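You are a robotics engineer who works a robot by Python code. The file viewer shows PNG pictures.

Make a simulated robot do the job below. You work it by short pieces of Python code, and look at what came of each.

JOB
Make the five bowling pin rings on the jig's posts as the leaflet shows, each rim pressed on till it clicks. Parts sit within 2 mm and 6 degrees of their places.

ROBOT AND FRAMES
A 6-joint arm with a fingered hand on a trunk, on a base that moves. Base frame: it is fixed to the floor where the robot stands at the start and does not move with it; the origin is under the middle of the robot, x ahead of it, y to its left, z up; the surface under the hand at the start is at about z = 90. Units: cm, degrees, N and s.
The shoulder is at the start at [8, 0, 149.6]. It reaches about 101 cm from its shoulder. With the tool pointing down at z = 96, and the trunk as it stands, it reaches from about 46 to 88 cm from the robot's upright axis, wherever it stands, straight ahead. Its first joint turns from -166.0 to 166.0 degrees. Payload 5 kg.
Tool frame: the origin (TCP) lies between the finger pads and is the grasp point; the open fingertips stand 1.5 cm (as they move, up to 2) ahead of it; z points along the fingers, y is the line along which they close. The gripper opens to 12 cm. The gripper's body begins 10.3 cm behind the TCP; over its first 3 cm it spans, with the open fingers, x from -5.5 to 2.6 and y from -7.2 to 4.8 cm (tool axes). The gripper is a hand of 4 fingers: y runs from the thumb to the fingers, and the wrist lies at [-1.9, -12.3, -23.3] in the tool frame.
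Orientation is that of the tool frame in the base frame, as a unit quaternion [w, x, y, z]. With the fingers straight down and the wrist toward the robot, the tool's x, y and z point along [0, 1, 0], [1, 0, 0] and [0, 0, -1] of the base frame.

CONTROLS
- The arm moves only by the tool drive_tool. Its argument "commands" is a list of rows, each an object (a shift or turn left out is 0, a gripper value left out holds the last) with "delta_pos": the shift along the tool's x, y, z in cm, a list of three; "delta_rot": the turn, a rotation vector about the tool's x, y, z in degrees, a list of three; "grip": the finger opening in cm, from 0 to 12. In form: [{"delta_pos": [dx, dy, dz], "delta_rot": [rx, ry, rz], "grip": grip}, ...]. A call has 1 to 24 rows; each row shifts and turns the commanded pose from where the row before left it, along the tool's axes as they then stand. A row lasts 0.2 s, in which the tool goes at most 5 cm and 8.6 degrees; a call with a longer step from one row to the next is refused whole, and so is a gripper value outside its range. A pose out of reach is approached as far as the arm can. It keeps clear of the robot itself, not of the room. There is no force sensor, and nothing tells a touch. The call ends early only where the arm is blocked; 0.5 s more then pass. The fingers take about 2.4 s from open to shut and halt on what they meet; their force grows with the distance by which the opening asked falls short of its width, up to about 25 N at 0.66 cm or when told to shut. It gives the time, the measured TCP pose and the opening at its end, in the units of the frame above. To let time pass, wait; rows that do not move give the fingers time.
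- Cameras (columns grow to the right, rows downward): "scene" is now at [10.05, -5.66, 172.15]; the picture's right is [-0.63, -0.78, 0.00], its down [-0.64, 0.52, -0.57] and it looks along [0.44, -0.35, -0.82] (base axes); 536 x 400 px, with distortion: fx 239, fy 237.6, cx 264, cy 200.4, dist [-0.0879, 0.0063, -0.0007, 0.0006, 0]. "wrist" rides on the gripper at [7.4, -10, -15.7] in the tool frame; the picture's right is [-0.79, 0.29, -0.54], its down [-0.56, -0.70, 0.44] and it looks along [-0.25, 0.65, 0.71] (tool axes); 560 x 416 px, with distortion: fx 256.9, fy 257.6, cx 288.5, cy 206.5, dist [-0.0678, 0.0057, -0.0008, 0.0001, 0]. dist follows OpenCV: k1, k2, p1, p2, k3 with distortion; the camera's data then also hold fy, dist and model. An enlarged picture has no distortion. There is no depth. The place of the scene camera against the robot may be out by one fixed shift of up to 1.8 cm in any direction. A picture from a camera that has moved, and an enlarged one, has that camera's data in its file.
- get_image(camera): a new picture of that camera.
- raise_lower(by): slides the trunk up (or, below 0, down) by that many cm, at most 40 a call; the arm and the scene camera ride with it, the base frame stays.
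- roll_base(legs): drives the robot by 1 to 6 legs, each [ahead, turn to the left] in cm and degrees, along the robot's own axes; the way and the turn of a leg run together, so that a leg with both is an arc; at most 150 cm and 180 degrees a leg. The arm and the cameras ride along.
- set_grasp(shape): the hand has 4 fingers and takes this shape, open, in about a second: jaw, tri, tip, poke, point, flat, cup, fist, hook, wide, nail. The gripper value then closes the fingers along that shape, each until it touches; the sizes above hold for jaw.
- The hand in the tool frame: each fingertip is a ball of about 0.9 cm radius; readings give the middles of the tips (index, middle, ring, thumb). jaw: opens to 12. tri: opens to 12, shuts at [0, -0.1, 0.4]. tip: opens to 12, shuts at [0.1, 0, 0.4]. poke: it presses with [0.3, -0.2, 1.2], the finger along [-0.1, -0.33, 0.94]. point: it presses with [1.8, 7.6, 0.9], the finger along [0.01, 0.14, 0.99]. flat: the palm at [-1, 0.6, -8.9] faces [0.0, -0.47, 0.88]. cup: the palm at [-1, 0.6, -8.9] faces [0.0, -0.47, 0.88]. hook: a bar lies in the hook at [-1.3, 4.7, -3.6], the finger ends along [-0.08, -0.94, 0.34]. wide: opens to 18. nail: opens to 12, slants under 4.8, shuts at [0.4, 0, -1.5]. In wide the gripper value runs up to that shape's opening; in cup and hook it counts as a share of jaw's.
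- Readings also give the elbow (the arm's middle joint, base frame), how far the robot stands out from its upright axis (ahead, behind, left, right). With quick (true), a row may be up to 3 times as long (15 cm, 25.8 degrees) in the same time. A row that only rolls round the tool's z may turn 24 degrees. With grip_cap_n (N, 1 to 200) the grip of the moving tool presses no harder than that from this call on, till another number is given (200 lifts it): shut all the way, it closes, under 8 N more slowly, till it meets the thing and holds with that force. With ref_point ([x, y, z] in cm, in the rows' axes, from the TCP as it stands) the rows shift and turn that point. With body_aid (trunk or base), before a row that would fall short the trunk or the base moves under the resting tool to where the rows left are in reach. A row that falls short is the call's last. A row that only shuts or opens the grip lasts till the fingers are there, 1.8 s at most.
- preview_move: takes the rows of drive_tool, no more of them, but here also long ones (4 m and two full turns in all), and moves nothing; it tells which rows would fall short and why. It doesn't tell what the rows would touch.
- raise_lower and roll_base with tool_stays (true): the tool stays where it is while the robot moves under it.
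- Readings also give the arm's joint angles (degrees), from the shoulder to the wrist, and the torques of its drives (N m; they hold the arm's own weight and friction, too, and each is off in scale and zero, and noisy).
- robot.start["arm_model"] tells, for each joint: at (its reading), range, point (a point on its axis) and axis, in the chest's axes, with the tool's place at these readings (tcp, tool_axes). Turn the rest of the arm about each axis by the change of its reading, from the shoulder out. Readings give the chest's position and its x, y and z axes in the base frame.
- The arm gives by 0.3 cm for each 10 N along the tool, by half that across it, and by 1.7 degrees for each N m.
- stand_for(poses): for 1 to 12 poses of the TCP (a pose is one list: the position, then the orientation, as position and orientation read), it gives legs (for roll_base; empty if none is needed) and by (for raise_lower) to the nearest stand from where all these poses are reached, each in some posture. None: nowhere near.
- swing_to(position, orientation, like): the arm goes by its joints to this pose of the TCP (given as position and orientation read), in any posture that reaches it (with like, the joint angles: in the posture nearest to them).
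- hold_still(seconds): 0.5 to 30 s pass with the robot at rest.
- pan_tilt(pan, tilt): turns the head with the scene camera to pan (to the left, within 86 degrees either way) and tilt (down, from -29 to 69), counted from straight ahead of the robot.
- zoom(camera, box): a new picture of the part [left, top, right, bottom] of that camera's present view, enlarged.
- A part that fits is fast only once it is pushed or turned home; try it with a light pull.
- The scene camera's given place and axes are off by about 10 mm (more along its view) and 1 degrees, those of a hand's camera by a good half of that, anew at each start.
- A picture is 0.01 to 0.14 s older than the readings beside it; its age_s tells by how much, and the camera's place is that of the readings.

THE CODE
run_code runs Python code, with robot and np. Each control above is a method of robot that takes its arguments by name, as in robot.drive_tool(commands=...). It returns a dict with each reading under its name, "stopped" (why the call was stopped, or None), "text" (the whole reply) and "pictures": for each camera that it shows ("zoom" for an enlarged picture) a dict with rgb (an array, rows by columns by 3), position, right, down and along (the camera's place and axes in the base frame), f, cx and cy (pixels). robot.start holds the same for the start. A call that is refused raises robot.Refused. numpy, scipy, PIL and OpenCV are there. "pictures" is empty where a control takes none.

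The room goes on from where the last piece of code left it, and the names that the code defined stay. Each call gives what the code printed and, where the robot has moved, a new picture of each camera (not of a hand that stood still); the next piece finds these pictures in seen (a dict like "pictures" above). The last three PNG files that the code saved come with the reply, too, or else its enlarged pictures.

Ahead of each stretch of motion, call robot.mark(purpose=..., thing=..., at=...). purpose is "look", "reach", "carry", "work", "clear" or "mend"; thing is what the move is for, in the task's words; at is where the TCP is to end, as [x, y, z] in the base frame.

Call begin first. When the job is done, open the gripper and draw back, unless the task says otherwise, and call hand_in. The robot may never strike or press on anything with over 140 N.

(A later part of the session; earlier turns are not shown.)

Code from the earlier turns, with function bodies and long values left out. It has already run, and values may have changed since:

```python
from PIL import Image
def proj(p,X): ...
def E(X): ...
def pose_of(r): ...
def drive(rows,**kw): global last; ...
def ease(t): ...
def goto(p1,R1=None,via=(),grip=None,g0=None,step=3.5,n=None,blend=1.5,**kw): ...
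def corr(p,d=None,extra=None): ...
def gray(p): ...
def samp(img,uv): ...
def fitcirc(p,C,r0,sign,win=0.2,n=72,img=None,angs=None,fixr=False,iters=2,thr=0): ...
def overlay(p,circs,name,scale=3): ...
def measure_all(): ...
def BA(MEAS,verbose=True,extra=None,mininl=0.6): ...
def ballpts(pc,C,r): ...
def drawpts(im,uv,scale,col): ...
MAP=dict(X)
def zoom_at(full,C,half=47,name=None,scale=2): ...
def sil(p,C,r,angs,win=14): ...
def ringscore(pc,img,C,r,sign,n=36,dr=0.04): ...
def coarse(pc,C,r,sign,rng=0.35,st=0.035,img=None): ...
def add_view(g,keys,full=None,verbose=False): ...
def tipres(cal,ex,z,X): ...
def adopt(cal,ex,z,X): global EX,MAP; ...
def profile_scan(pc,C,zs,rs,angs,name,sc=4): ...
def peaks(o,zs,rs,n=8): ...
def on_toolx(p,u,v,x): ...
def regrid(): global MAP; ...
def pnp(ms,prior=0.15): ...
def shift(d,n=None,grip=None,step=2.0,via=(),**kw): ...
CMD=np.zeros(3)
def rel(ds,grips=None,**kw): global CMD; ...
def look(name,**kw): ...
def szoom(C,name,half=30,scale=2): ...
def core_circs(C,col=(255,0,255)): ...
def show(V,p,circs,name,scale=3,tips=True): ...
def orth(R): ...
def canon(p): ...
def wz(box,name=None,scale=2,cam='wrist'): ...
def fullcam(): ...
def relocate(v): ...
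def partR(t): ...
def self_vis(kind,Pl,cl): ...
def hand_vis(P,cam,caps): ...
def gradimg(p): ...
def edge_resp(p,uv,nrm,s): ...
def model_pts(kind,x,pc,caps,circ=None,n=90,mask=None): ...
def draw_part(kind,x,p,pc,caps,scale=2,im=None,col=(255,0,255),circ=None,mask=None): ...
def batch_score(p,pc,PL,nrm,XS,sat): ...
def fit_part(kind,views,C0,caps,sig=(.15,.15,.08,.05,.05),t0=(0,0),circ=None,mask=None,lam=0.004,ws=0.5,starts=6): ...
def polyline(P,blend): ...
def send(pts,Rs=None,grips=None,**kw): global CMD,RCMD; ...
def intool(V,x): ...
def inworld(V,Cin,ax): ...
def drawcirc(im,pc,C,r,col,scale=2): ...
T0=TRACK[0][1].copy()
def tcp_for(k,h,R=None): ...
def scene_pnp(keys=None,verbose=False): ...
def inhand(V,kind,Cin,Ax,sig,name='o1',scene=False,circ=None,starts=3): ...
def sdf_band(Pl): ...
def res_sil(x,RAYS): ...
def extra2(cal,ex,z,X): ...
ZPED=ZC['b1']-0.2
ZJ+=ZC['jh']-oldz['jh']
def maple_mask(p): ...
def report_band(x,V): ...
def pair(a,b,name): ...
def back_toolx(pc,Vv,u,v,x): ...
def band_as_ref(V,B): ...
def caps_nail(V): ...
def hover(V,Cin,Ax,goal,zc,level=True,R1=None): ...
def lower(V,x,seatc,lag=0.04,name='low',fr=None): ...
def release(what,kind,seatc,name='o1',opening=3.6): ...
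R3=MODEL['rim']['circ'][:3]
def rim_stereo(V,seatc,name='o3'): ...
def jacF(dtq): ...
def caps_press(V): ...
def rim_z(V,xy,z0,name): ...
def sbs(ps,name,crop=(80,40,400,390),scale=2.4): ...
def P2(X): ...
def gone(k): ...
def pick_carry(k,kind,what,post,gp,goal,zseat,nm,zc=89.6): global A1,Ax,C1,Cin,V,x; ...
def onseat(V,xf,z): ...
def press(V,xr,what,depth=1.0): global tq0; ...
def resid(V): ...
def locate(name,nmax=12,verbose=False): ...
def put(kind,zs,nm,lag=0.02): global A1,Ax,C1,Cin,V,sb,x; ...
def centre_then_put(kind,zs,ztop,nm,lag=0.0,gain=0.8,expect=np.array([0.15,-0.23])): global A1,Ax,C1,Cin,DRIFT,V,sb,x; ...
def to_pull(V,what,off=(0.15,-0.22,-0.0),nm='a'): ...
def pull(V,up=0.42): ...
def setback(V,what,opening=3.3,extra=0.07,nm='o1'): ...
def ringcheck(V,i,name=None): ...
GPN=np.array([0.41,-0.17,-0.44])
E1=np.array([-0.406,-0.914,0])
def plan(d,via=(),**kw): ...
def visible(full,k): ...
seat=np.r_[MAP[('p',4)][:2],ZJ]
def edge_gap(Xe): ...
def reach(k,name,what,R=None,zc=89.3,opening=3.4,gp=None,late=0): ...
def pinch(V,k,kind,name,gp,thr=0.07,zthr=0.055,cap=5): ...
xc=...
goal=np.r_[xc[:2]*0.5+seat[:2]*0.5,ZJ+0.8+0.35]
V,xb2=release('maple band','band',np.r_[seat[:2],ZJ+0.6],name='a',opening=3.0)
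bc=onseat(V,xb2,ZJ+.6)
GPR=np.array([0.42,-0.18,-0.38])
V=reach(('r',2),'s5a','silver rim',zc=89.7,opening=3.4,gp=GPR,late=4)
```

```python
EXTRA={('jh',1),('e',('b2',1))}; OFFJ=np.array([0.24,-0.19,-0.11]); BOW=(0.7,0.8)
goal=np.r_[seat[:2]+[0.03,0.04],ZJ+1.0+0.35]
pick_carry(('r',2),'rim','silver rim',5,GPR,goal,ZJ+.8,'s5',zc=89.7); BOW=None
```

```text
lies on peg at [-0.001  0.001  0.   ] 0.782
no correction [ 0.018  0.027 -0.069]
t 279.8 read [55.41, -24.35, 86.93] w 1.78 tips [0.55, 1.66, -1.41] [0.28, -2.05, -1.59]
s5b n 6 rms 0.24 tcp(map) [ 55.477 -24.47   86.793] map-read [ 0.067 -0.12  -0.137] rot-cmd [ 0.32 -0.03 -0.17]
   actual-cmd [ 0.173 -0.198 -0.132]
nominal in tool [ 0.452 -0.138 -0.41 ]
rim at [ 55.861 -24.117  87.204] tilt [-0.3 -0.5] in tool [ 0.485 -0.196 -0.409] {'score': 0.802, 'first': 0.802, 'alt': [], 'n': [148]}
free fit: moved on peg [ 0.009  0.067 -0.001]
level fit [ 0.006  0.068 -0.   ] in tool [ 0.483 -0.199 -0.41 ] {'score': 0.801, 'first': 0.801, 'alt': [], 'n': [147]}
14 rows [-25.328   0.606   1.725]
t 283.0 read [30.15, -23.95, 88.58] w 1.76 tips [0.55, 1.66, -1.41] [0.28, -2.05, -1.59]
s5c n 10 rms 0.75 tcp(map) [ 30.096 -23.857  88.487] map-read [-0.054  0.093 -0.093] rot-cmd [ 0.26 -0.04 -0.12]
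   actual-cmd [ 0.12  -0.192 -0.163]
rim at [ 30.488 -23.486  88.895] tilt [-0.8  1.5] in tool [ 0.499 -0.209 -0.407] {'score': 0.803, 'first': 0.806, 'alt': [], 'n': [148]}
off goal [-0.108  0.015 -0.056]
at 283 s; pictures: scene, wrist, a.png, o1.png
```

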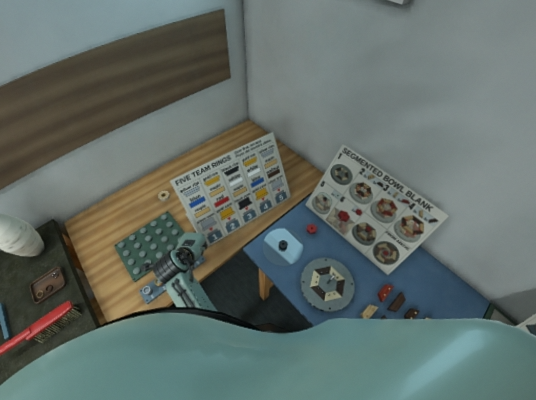

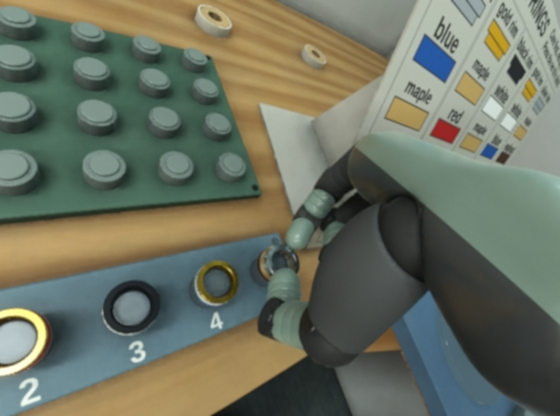

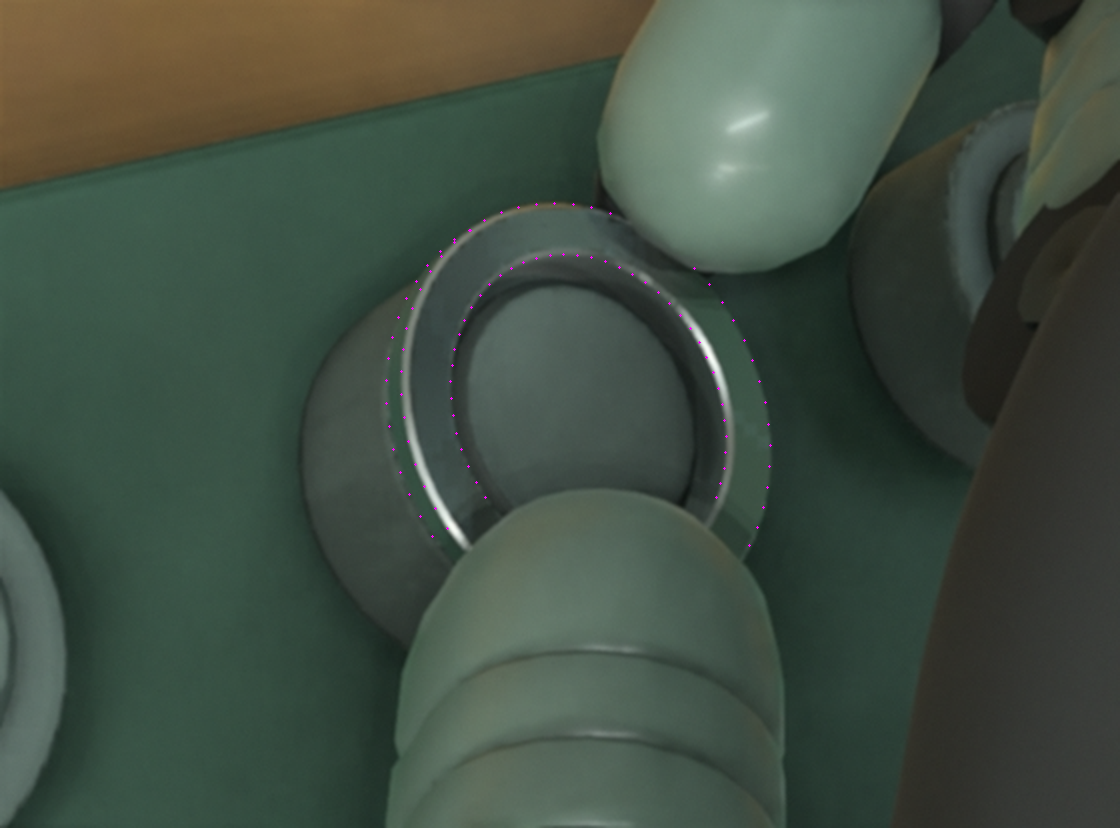

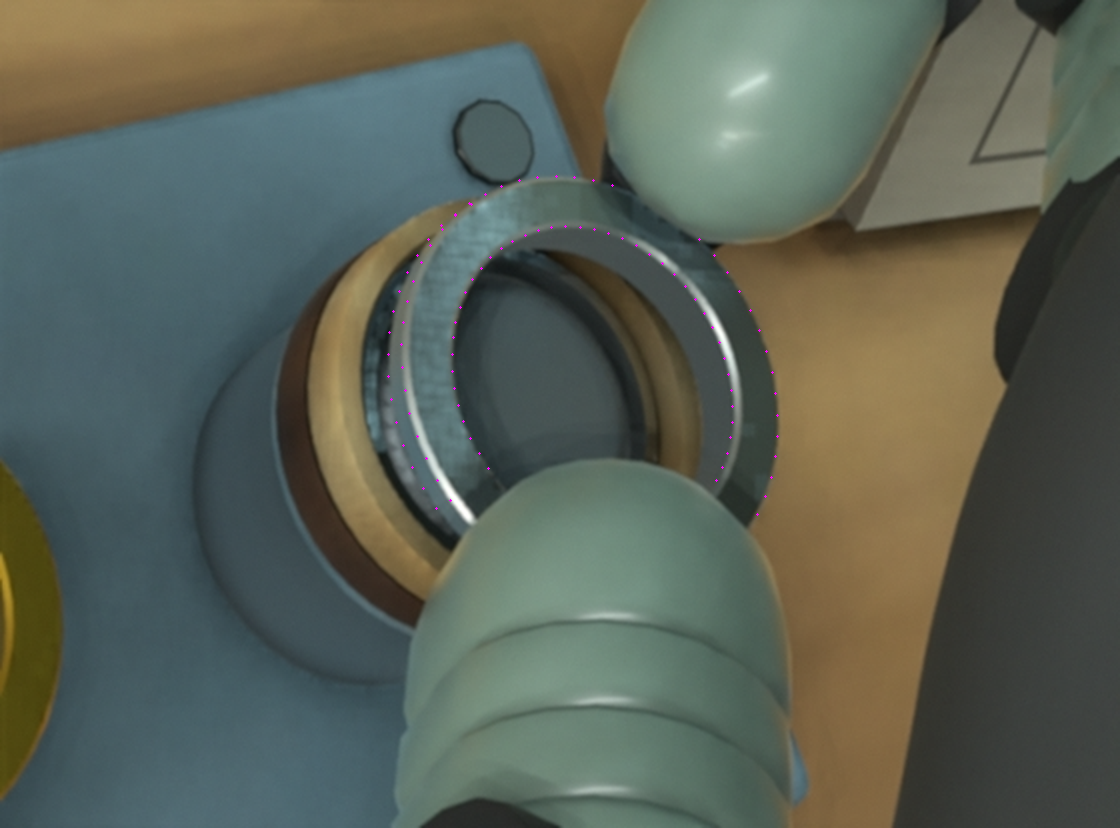

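```python
centre_then_put('rim',ZJ+.85,ZJ+1.0,'s5',expect=np.array([0.24,-0.17]),lag=-0.05)
```

```text
lat [ 0.049 -0.026  0.   ] dz 0.15363692584519184
t 283.7 read [30.27, -23.95, 88.41] w 1.76 tips [0.55, 1.66, -1.41] [0.28, -2.05, -1.59]
s5d n 9 rms 0.62 tcp(map) [ 30.251 -23.93   88.388] map-read [-0.019  0.02  -0.022] rot-cmd [ 0.23 -0.01 -0.13]
   actual-cmd [ 0.227 -0.238 -0.108]
rim at [ 30.64  -23.565  88.791] tilt [-0.7  1.5] in tool [ 0.494 -0.204 -0.402] {'score': 0.786, 'first': 0.787, 'alt': [], 'n': [149]}
off goal [ 0.044 -0.064] over mouth 0.18960117334979998
lateral [-0.051  0.03   0.   ] down 0.3514164873936139
t 284.6 read [30.18, -23.8, 88.21] w 1.76 tips [0.55, 1.66, -1.41] [0.28, -2.05, -1.59]
drop ('th', 3) 0.02
s5e n 9 rms 0.39 tcp(map) [ 30.206 -23.85   88.074] map-read [ 0.026 -0.05  -0.136] rot-cmd [ 0.21 -0.12 -0.12]
   actual-cmd [ 0.233 -0.188 -0.07 ]
rim at [ 30.6   -23.506  88.457] tilt [-0.  -0.4] in tool [ 0.491 -0.183 -0.381] {'score': 0.799, 'first': 0.799, 'alt': [], 'n': [149]}
off seat [ 0.003 -0.005  0.005] slid in hand [-0.003  0.021  0.022]
at 285 s; pictures: scene, wrist, a.png, o1.png
```

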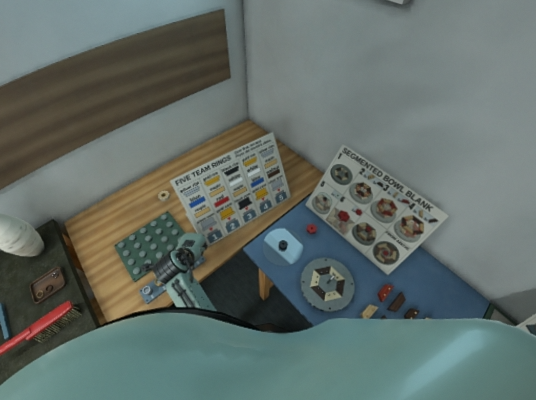

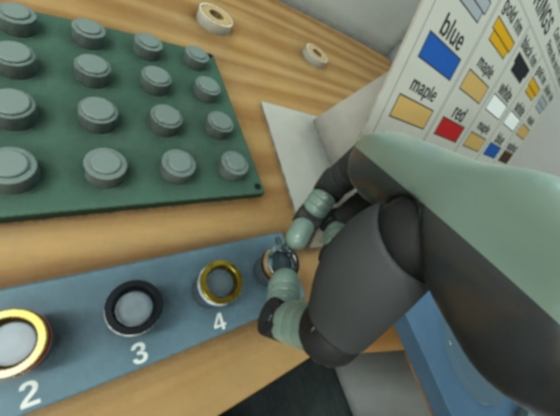

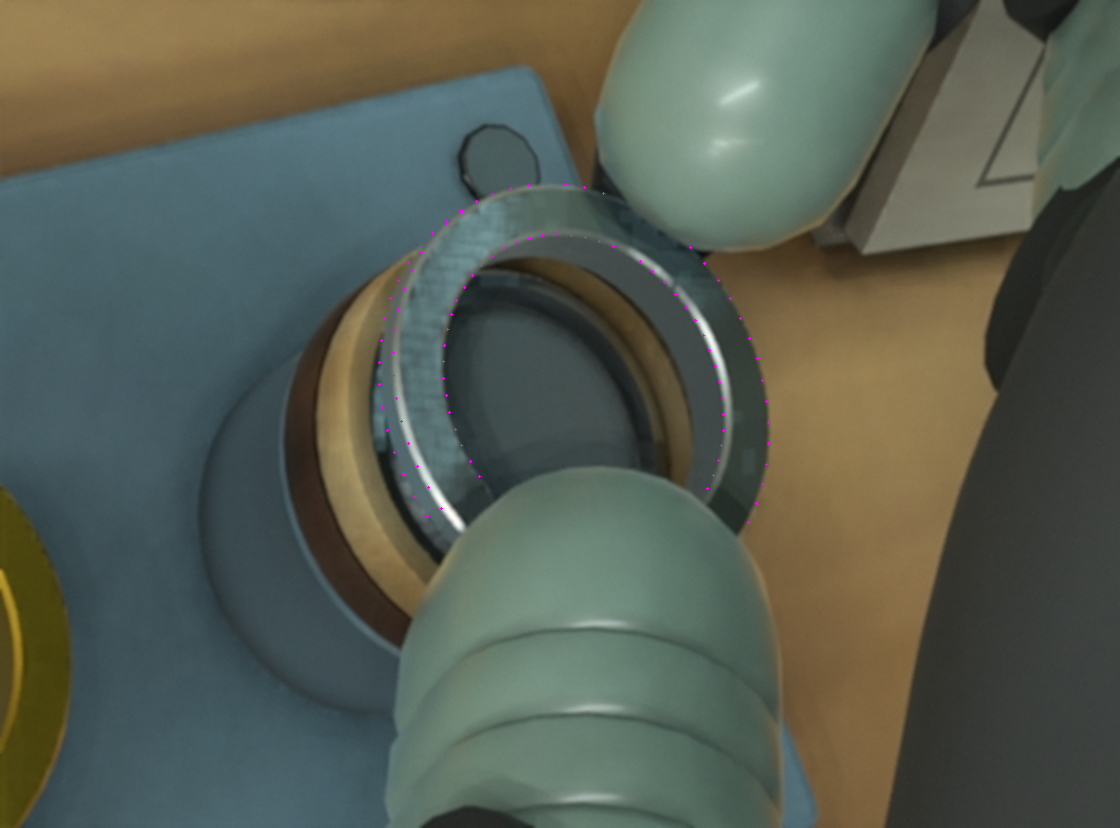

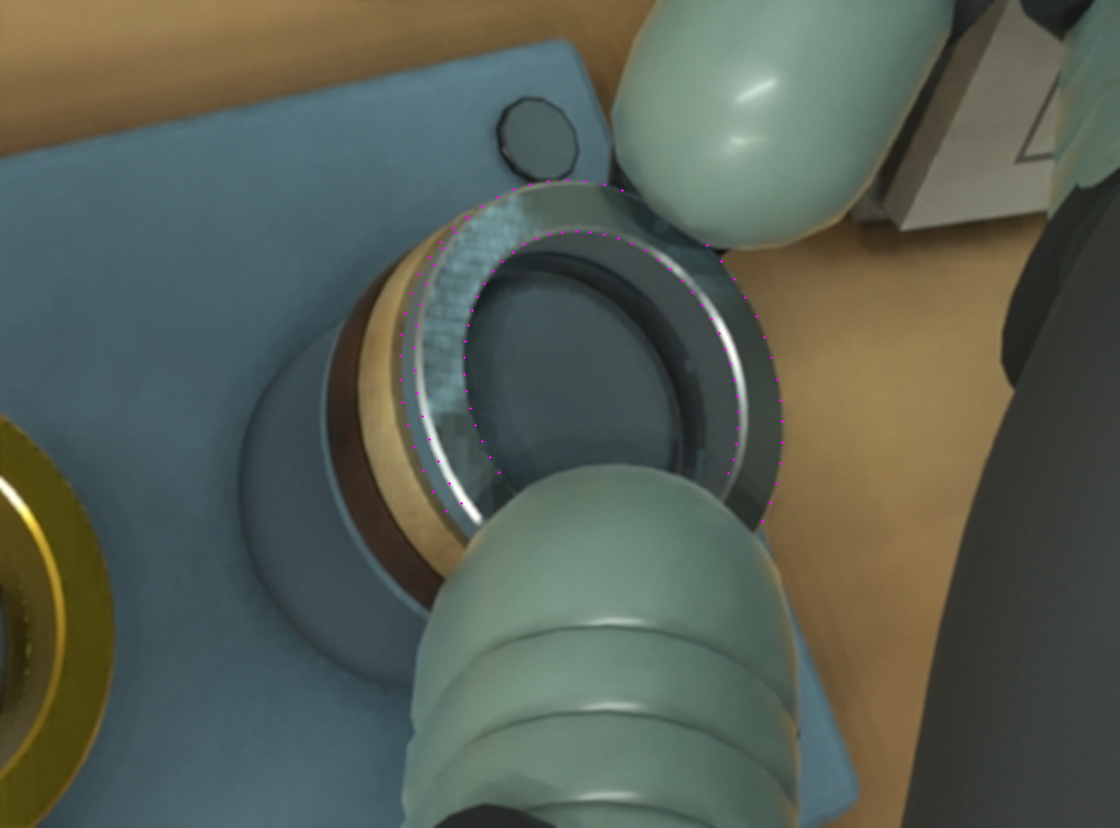

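```python
V,xr=release('silver rim','rim',np.r_[seat[:2],ZJ+0.8],name='a',opening=3.0)
print(onseat(V,xr,ZJ+.85)-seat)
assert np.degrees(np.linalg.norm(xr[3:]))<2.5 and xr[2]-ZJ-.8<0.11 and np.linalg.norm(xr[:2]-seat[:2])<0.09
V=press(V,xr,'silver rim'); xq=rim_z(V,seat[:2],ZJ+.8,'o1')
```

```text
t 286.1 read [30.17, -23.79, 88.2] w 3.04 tips [0.4, 2.45, -1.49] [0.29, -2.5, -1.62]
rel n 10 rms 0.67 tcp(map) [ 30.198 -23.848  88.071] map-read [ 0.028 -0.058 -0.129] rot-cmd [ 0.2  -0.09 -0.13]
   actual-cmd [ 0.224 -0.186 -0.074]
silver rim off seat [ 0.001 -0.014  0.004] [-0.3 -0.4] {'score': 0.789, 'first': 0.79, 'alt': [], 'n': [177]}
[0.009 0.019 0.85 ]
t 289.4 read [30.05, -23.6, 88.68] w 0.59 tips [0.56, 1.24, -1.52] [0.31, -1.34, -1.65]
pre n 9 rms 0.59 tcp(map) [ 30.129 -23.703  88.626] map-read [ 0.079 -0.103 -0.054] rot-cmd [ 0.15 -0.09 -0.14]
   actual-cmd [ 0.167 -0.166 -0.123]
rim top in tool [ 0.465  0.01  -0.219]
t 291.5 read [30.36, -23.68, 88.13] w 0.68 tips [0.57, 1.1, -1.59] [0.31, -1.34, -1.65]
stopped None force ~ 12.838142476720224
pressed n 8 rms 0.66 tcp(map) [ 30.308 -23.782  88.059] map-read [-0.052 -0.102 -0.071] rot-cmd [-0.09 -0.64 -0.15]
   actual-cmd [ 0.312 -0.233  0.641]
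past touch (actual) 0.23634879963208277
rim height over seat -0.046 [ 0.025 -0.003] {'score': 0.752, 'first': 0.747, 'alt': [], 'n': [76]}
at 291 s; pictures: scene, wrist, a.png, o1.png
```

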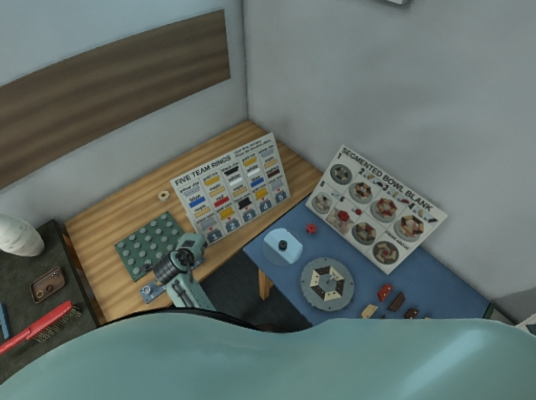

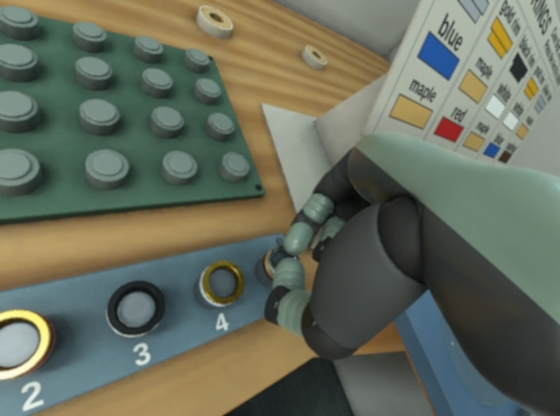

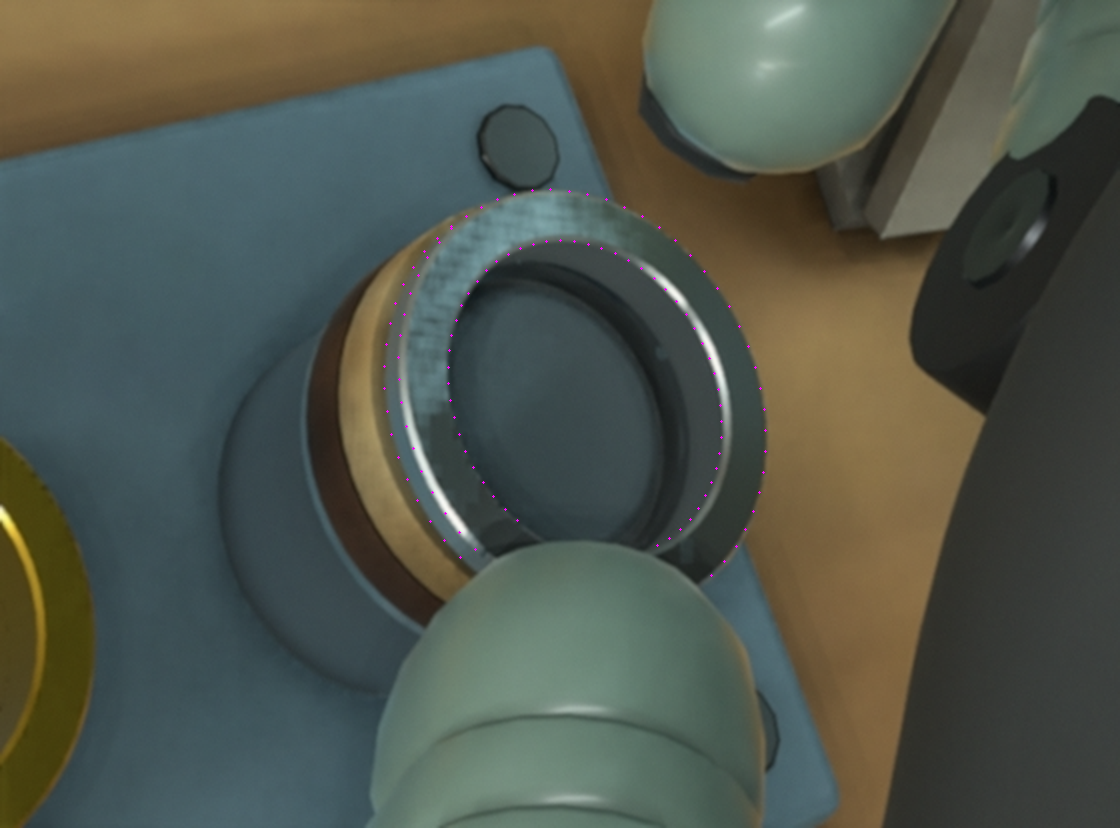

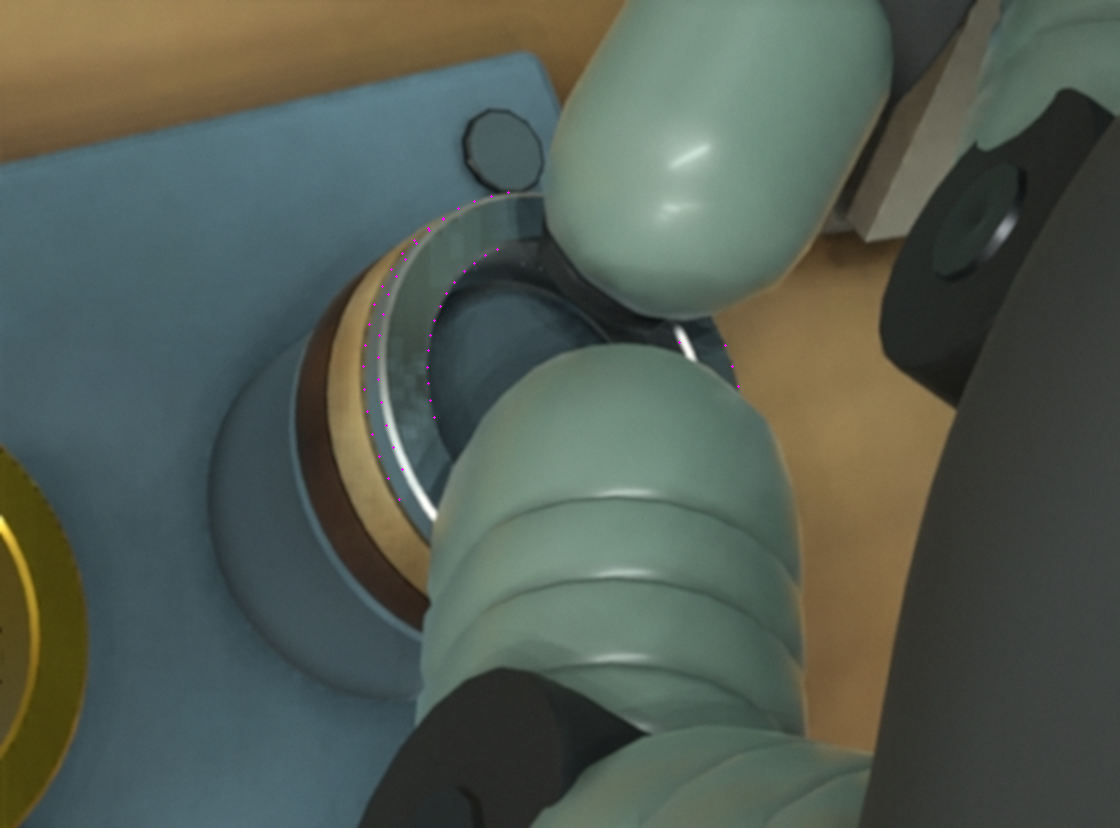

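```python
V=to_pull(V,'silver rim',off=(0.25,-0.16,-0.12))
assert np.degrees(np.linalg.norm(V['xp'][3:]))<2 and np.linalg.norm(V['tcp']-V['tgt'])<0.2
V=pull(V,up=0.38)
```

```text
t 294.3 read [30.2, -23.74, 88.08] w 3.12 tips [0.37, 2.61, -1.37] [0.29, -2.64, -1.6]
pull0 n 10 rms 0.54 tcp(map) [ 30.259 -23.85   87.955] map-read [ 0.059 -0.11  -0.125] rot-cmd [ 0.22 -0.09 -0.14]
   actual-cmd [ 0.278 -0.17  -0.097]
off [ 0.028 -0.01   0.023]
rim off seat [0.029 0.007 0.013] [ 0.2 -0.2] {'score': 0.781, 'first': 0.781, 'alt': [], 'n': [189]}
t 296.6 read [30.14, -23.78, 88.37] w 1.79 tips [0.5, 1.7, -1.35] [0.3, -2.1, -1.62]
pull1 n 9 rms 0.72 tcp(map) [ 30.127 -23.841  88.261] map-read [-0.013 -0.061 -0.109] rot-cmd [ 0.23 -0.05 -0.13]
   actual-cmd [ 0.16  -0.165 -0.147]
rim off seat [-0.031  0.024  0.235] [-0.6 -0.9] {'score': 0.789, 'first': 0.785, 'alt': [], 'n': [151]}
at 297 s; pictures: scene, wrist, a.png, o1.png
```

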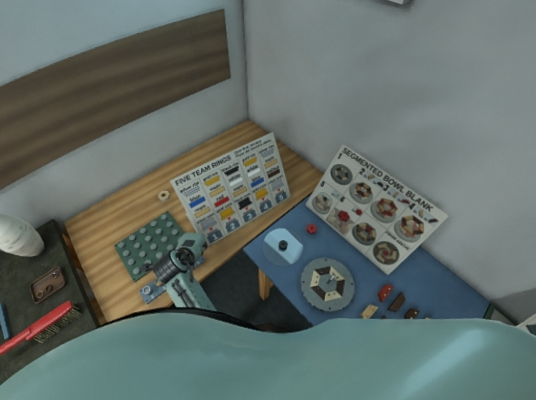

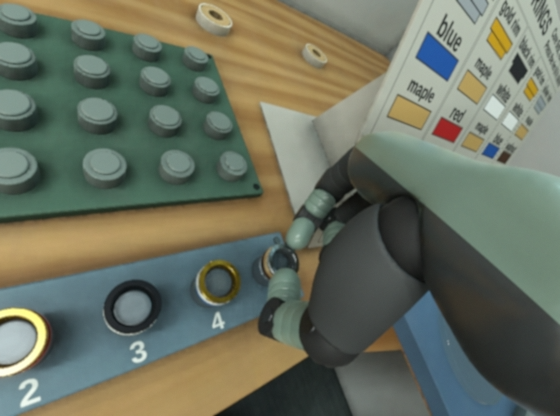

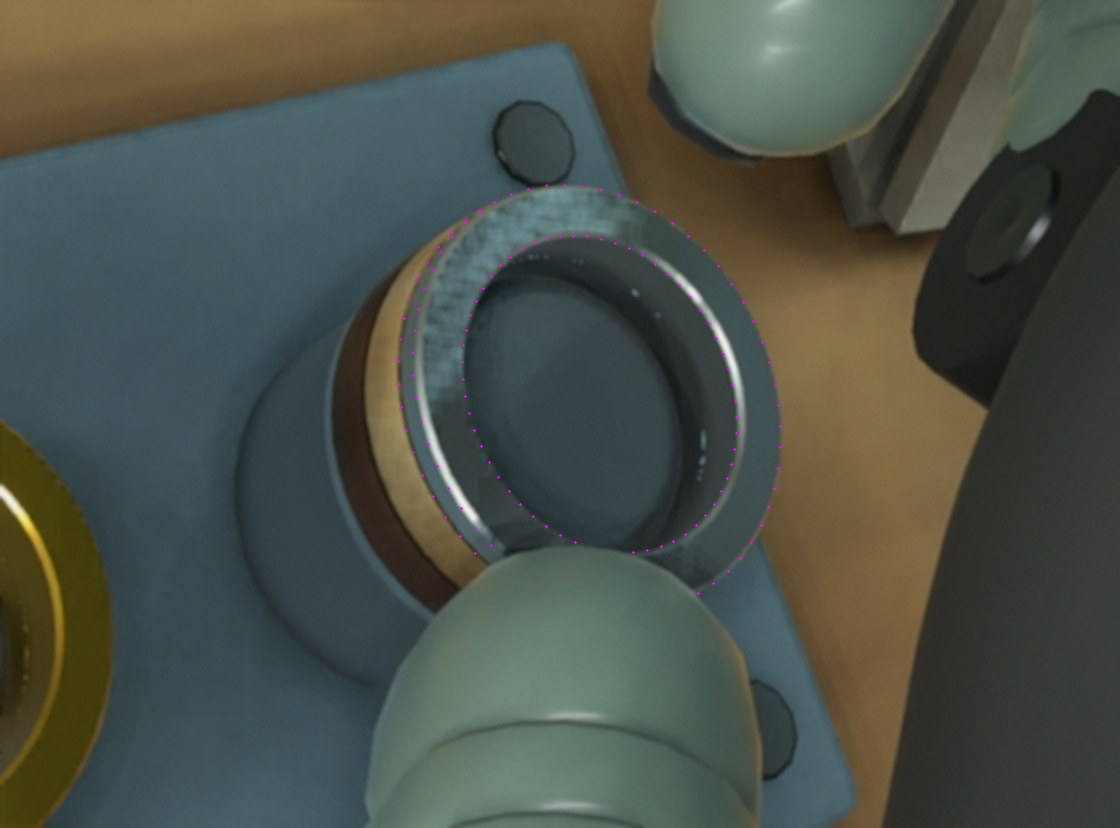

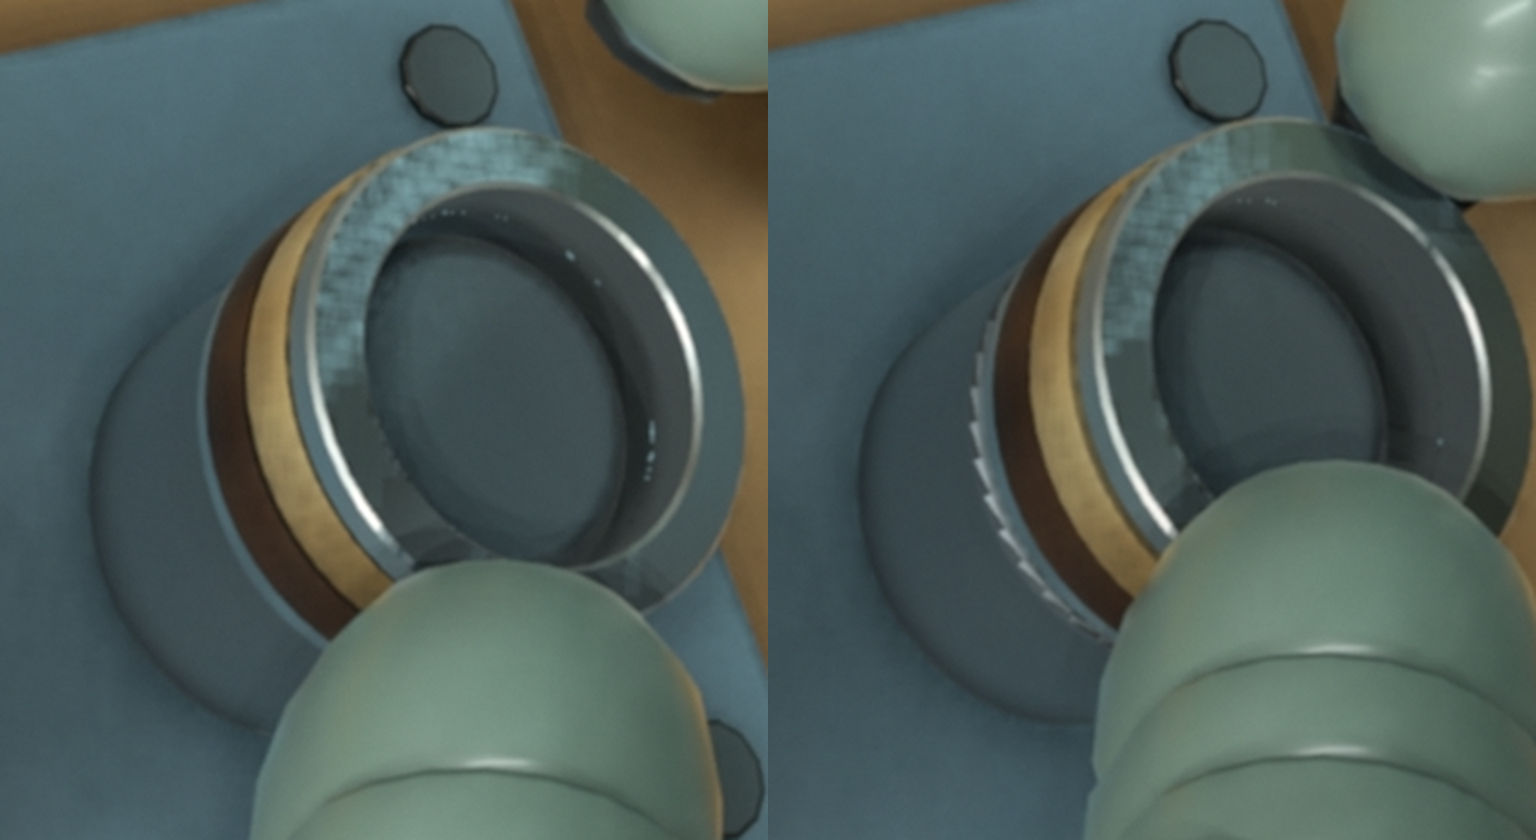

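```python
V,xr=setback(V,'finished ring 5',opening=3.1,extra=0.06,nm='a')
assert abs(xr[2]-ZJ-.8)<0.07 and np.degrees(np.linalg.norm(xr[3:]))<1.5
d=-E1*5+np.array([0,0,12.]); tgt=CMD+T0+OFFJ+d
robot.mark(purpose='clear',thing='draw the hand back from the five rings',at=[float(v) for v in tgt])
pts,Rs=plan(d,via=[[0,0,2.5]],vend=0.5,vmax=3.0)
n=len(pts); print(n); send(pts,Rs,[None]*3+list(np.linspace(4.0,7.0,n-3)))
```

```text
t 297.4 read [30.09, -23.66, 88.0] w 1.79 tips [0.5, 1.7, -1.35] [0.3, -2.1, -1.62]
t 298.8 read [30.08, -23.65, 87.97] w 2.97 tips [0.28, 2.35, -1.35] [0.29, -2.51, -1.63]
rel n 10 rms 0.64 tcp(map) [ 30.153 -23.854  87.96 ] map-read [ 0.073 -0.204 -0.01 ] rot-cmd [ 0.18 -0.08 -0.12]
   actual-cmd [ 0.185 -0.178 -0.154]
finished ring 5 off seat [-0.01  -0.003 -0.061] [-0.2 -0.8] {'score': 0.779, 'first': 0.777, 'alt': [], 'n': [179]}
8
t 300.9 read [32.19, -19.17, 99.91] w 6.49 tips [0.02, 4.2, 0.07] [-0.01, -4.45, -0.03]
at 301 s; pictures: scene, wrist, a.png
```

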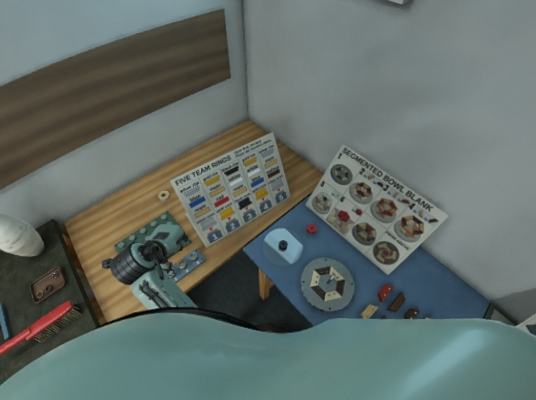

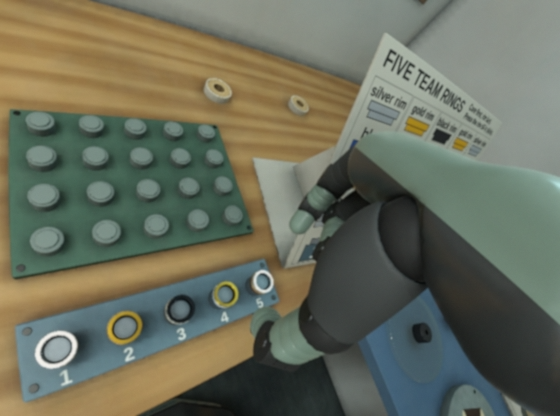

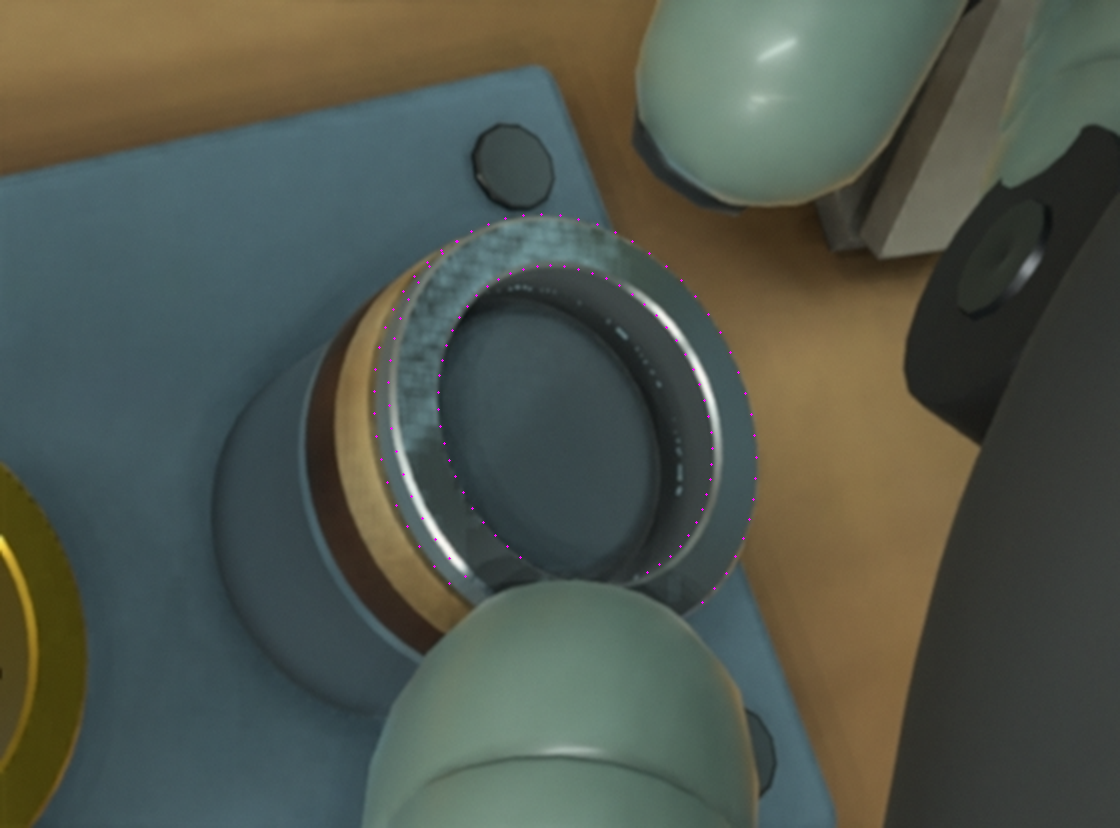

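```python
EXTRA=set(); V=look('final'); tiles=[]
for i in range(5):
    s=np.r_[MAP[('p',i)][:2],ZJ+.8]; p=zoom_at(V['full'],s); pc=corr(p,extra=V['x'])
    xx,info=fit_part('rim',[(p,pc)],s,[(V['tcp'],0.1)],sig=(.06,.06,.05,.02,.02),starts=3,circ=R3); print('ring',i+1,'off',xx[:3]-s,'tilt',np.degrees(xx[3:]).round(1),info['score'])
    u=proj(pc,s)[0]; tiles.append(np.asarray(Image.fromarray(np.asarray(p['rgb']).astype(np.uint8)).crop((int(u[0]-150),int(u[1]-150),int(u[0]+150),int(u[1]+150)))))
Image.fromarray(np.hstack(tiles)).save('a.png')
wz([160,120,300,250],'b',2,'scene')
```

```text
drop ('th', 3) 0.02
final n 11 rms 0.75 tcp(map) [ 32.161 -19.28  100.038] map-read [-0.029 -0.11   0.128] rot-cmd [ 0.19 -0.13 -0.15]
   actual-cmd [ 0.163 -0.174 -0.075]
ring 1 off [-0.001  0.02  -0.097] tilt [-0.6  0.5] 0.858
ring 2 off [ 0.022  0.026 -0.007] tilt [-0.1 -0.2] 0.867
ring 3 off [ 0.016 -0.01  -0.002] tilt [-0.3  0.8] 0.815
ring 4 off [-0.01   0.039 -0.016] tilt [-0.2 -0.1] 0.876
ring 5 off [-0.027  0.034 -0.028] tilt [0.1 0. ] 0.859
at 301 s; pictures: a.png, b.png
```

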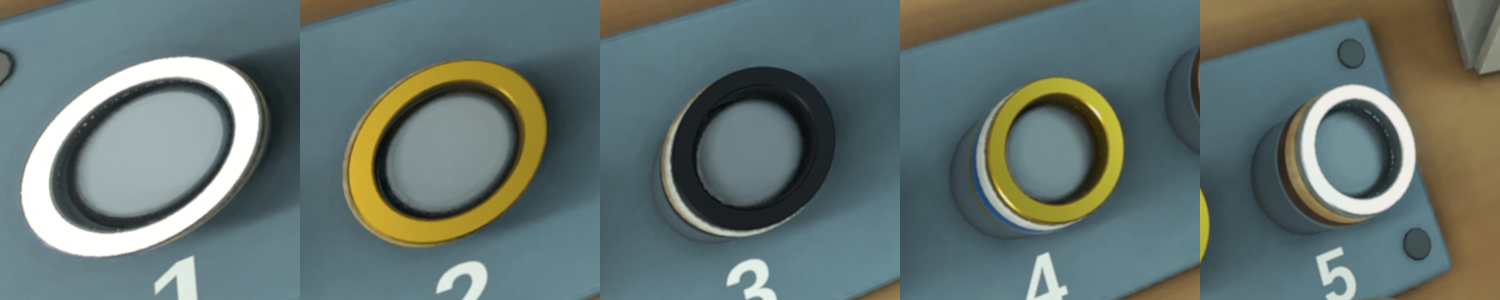

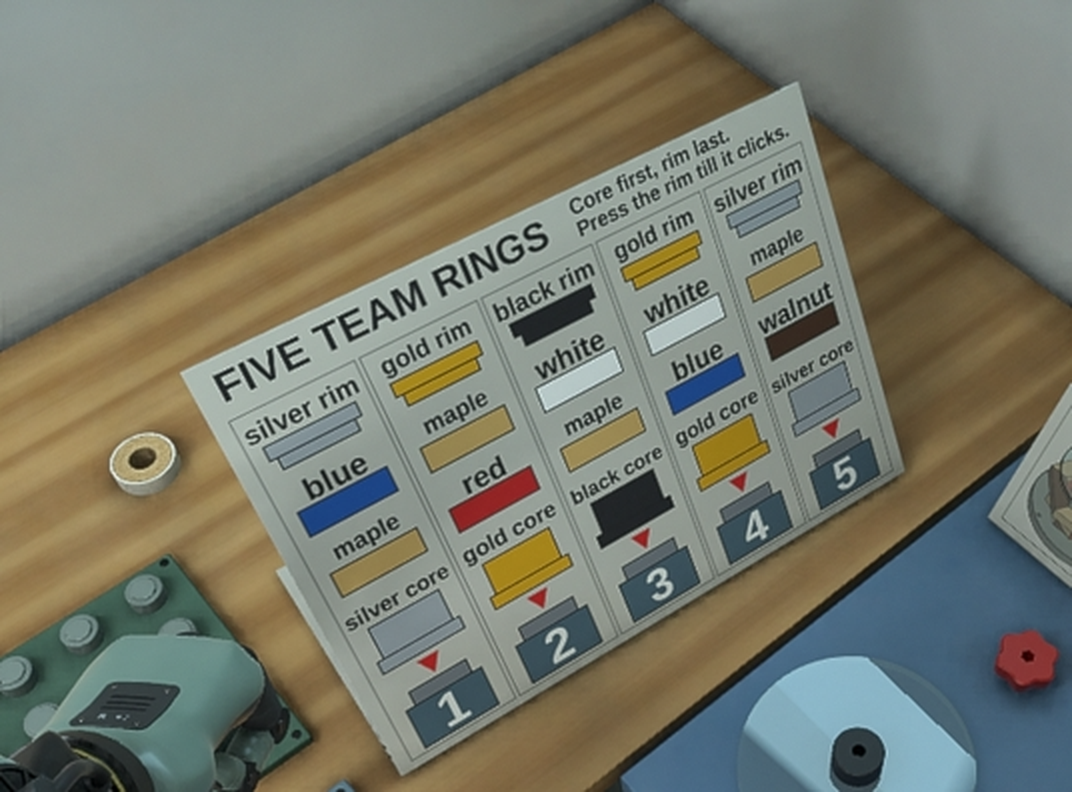

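Request:
hand_in()

```text
Handed in.
```

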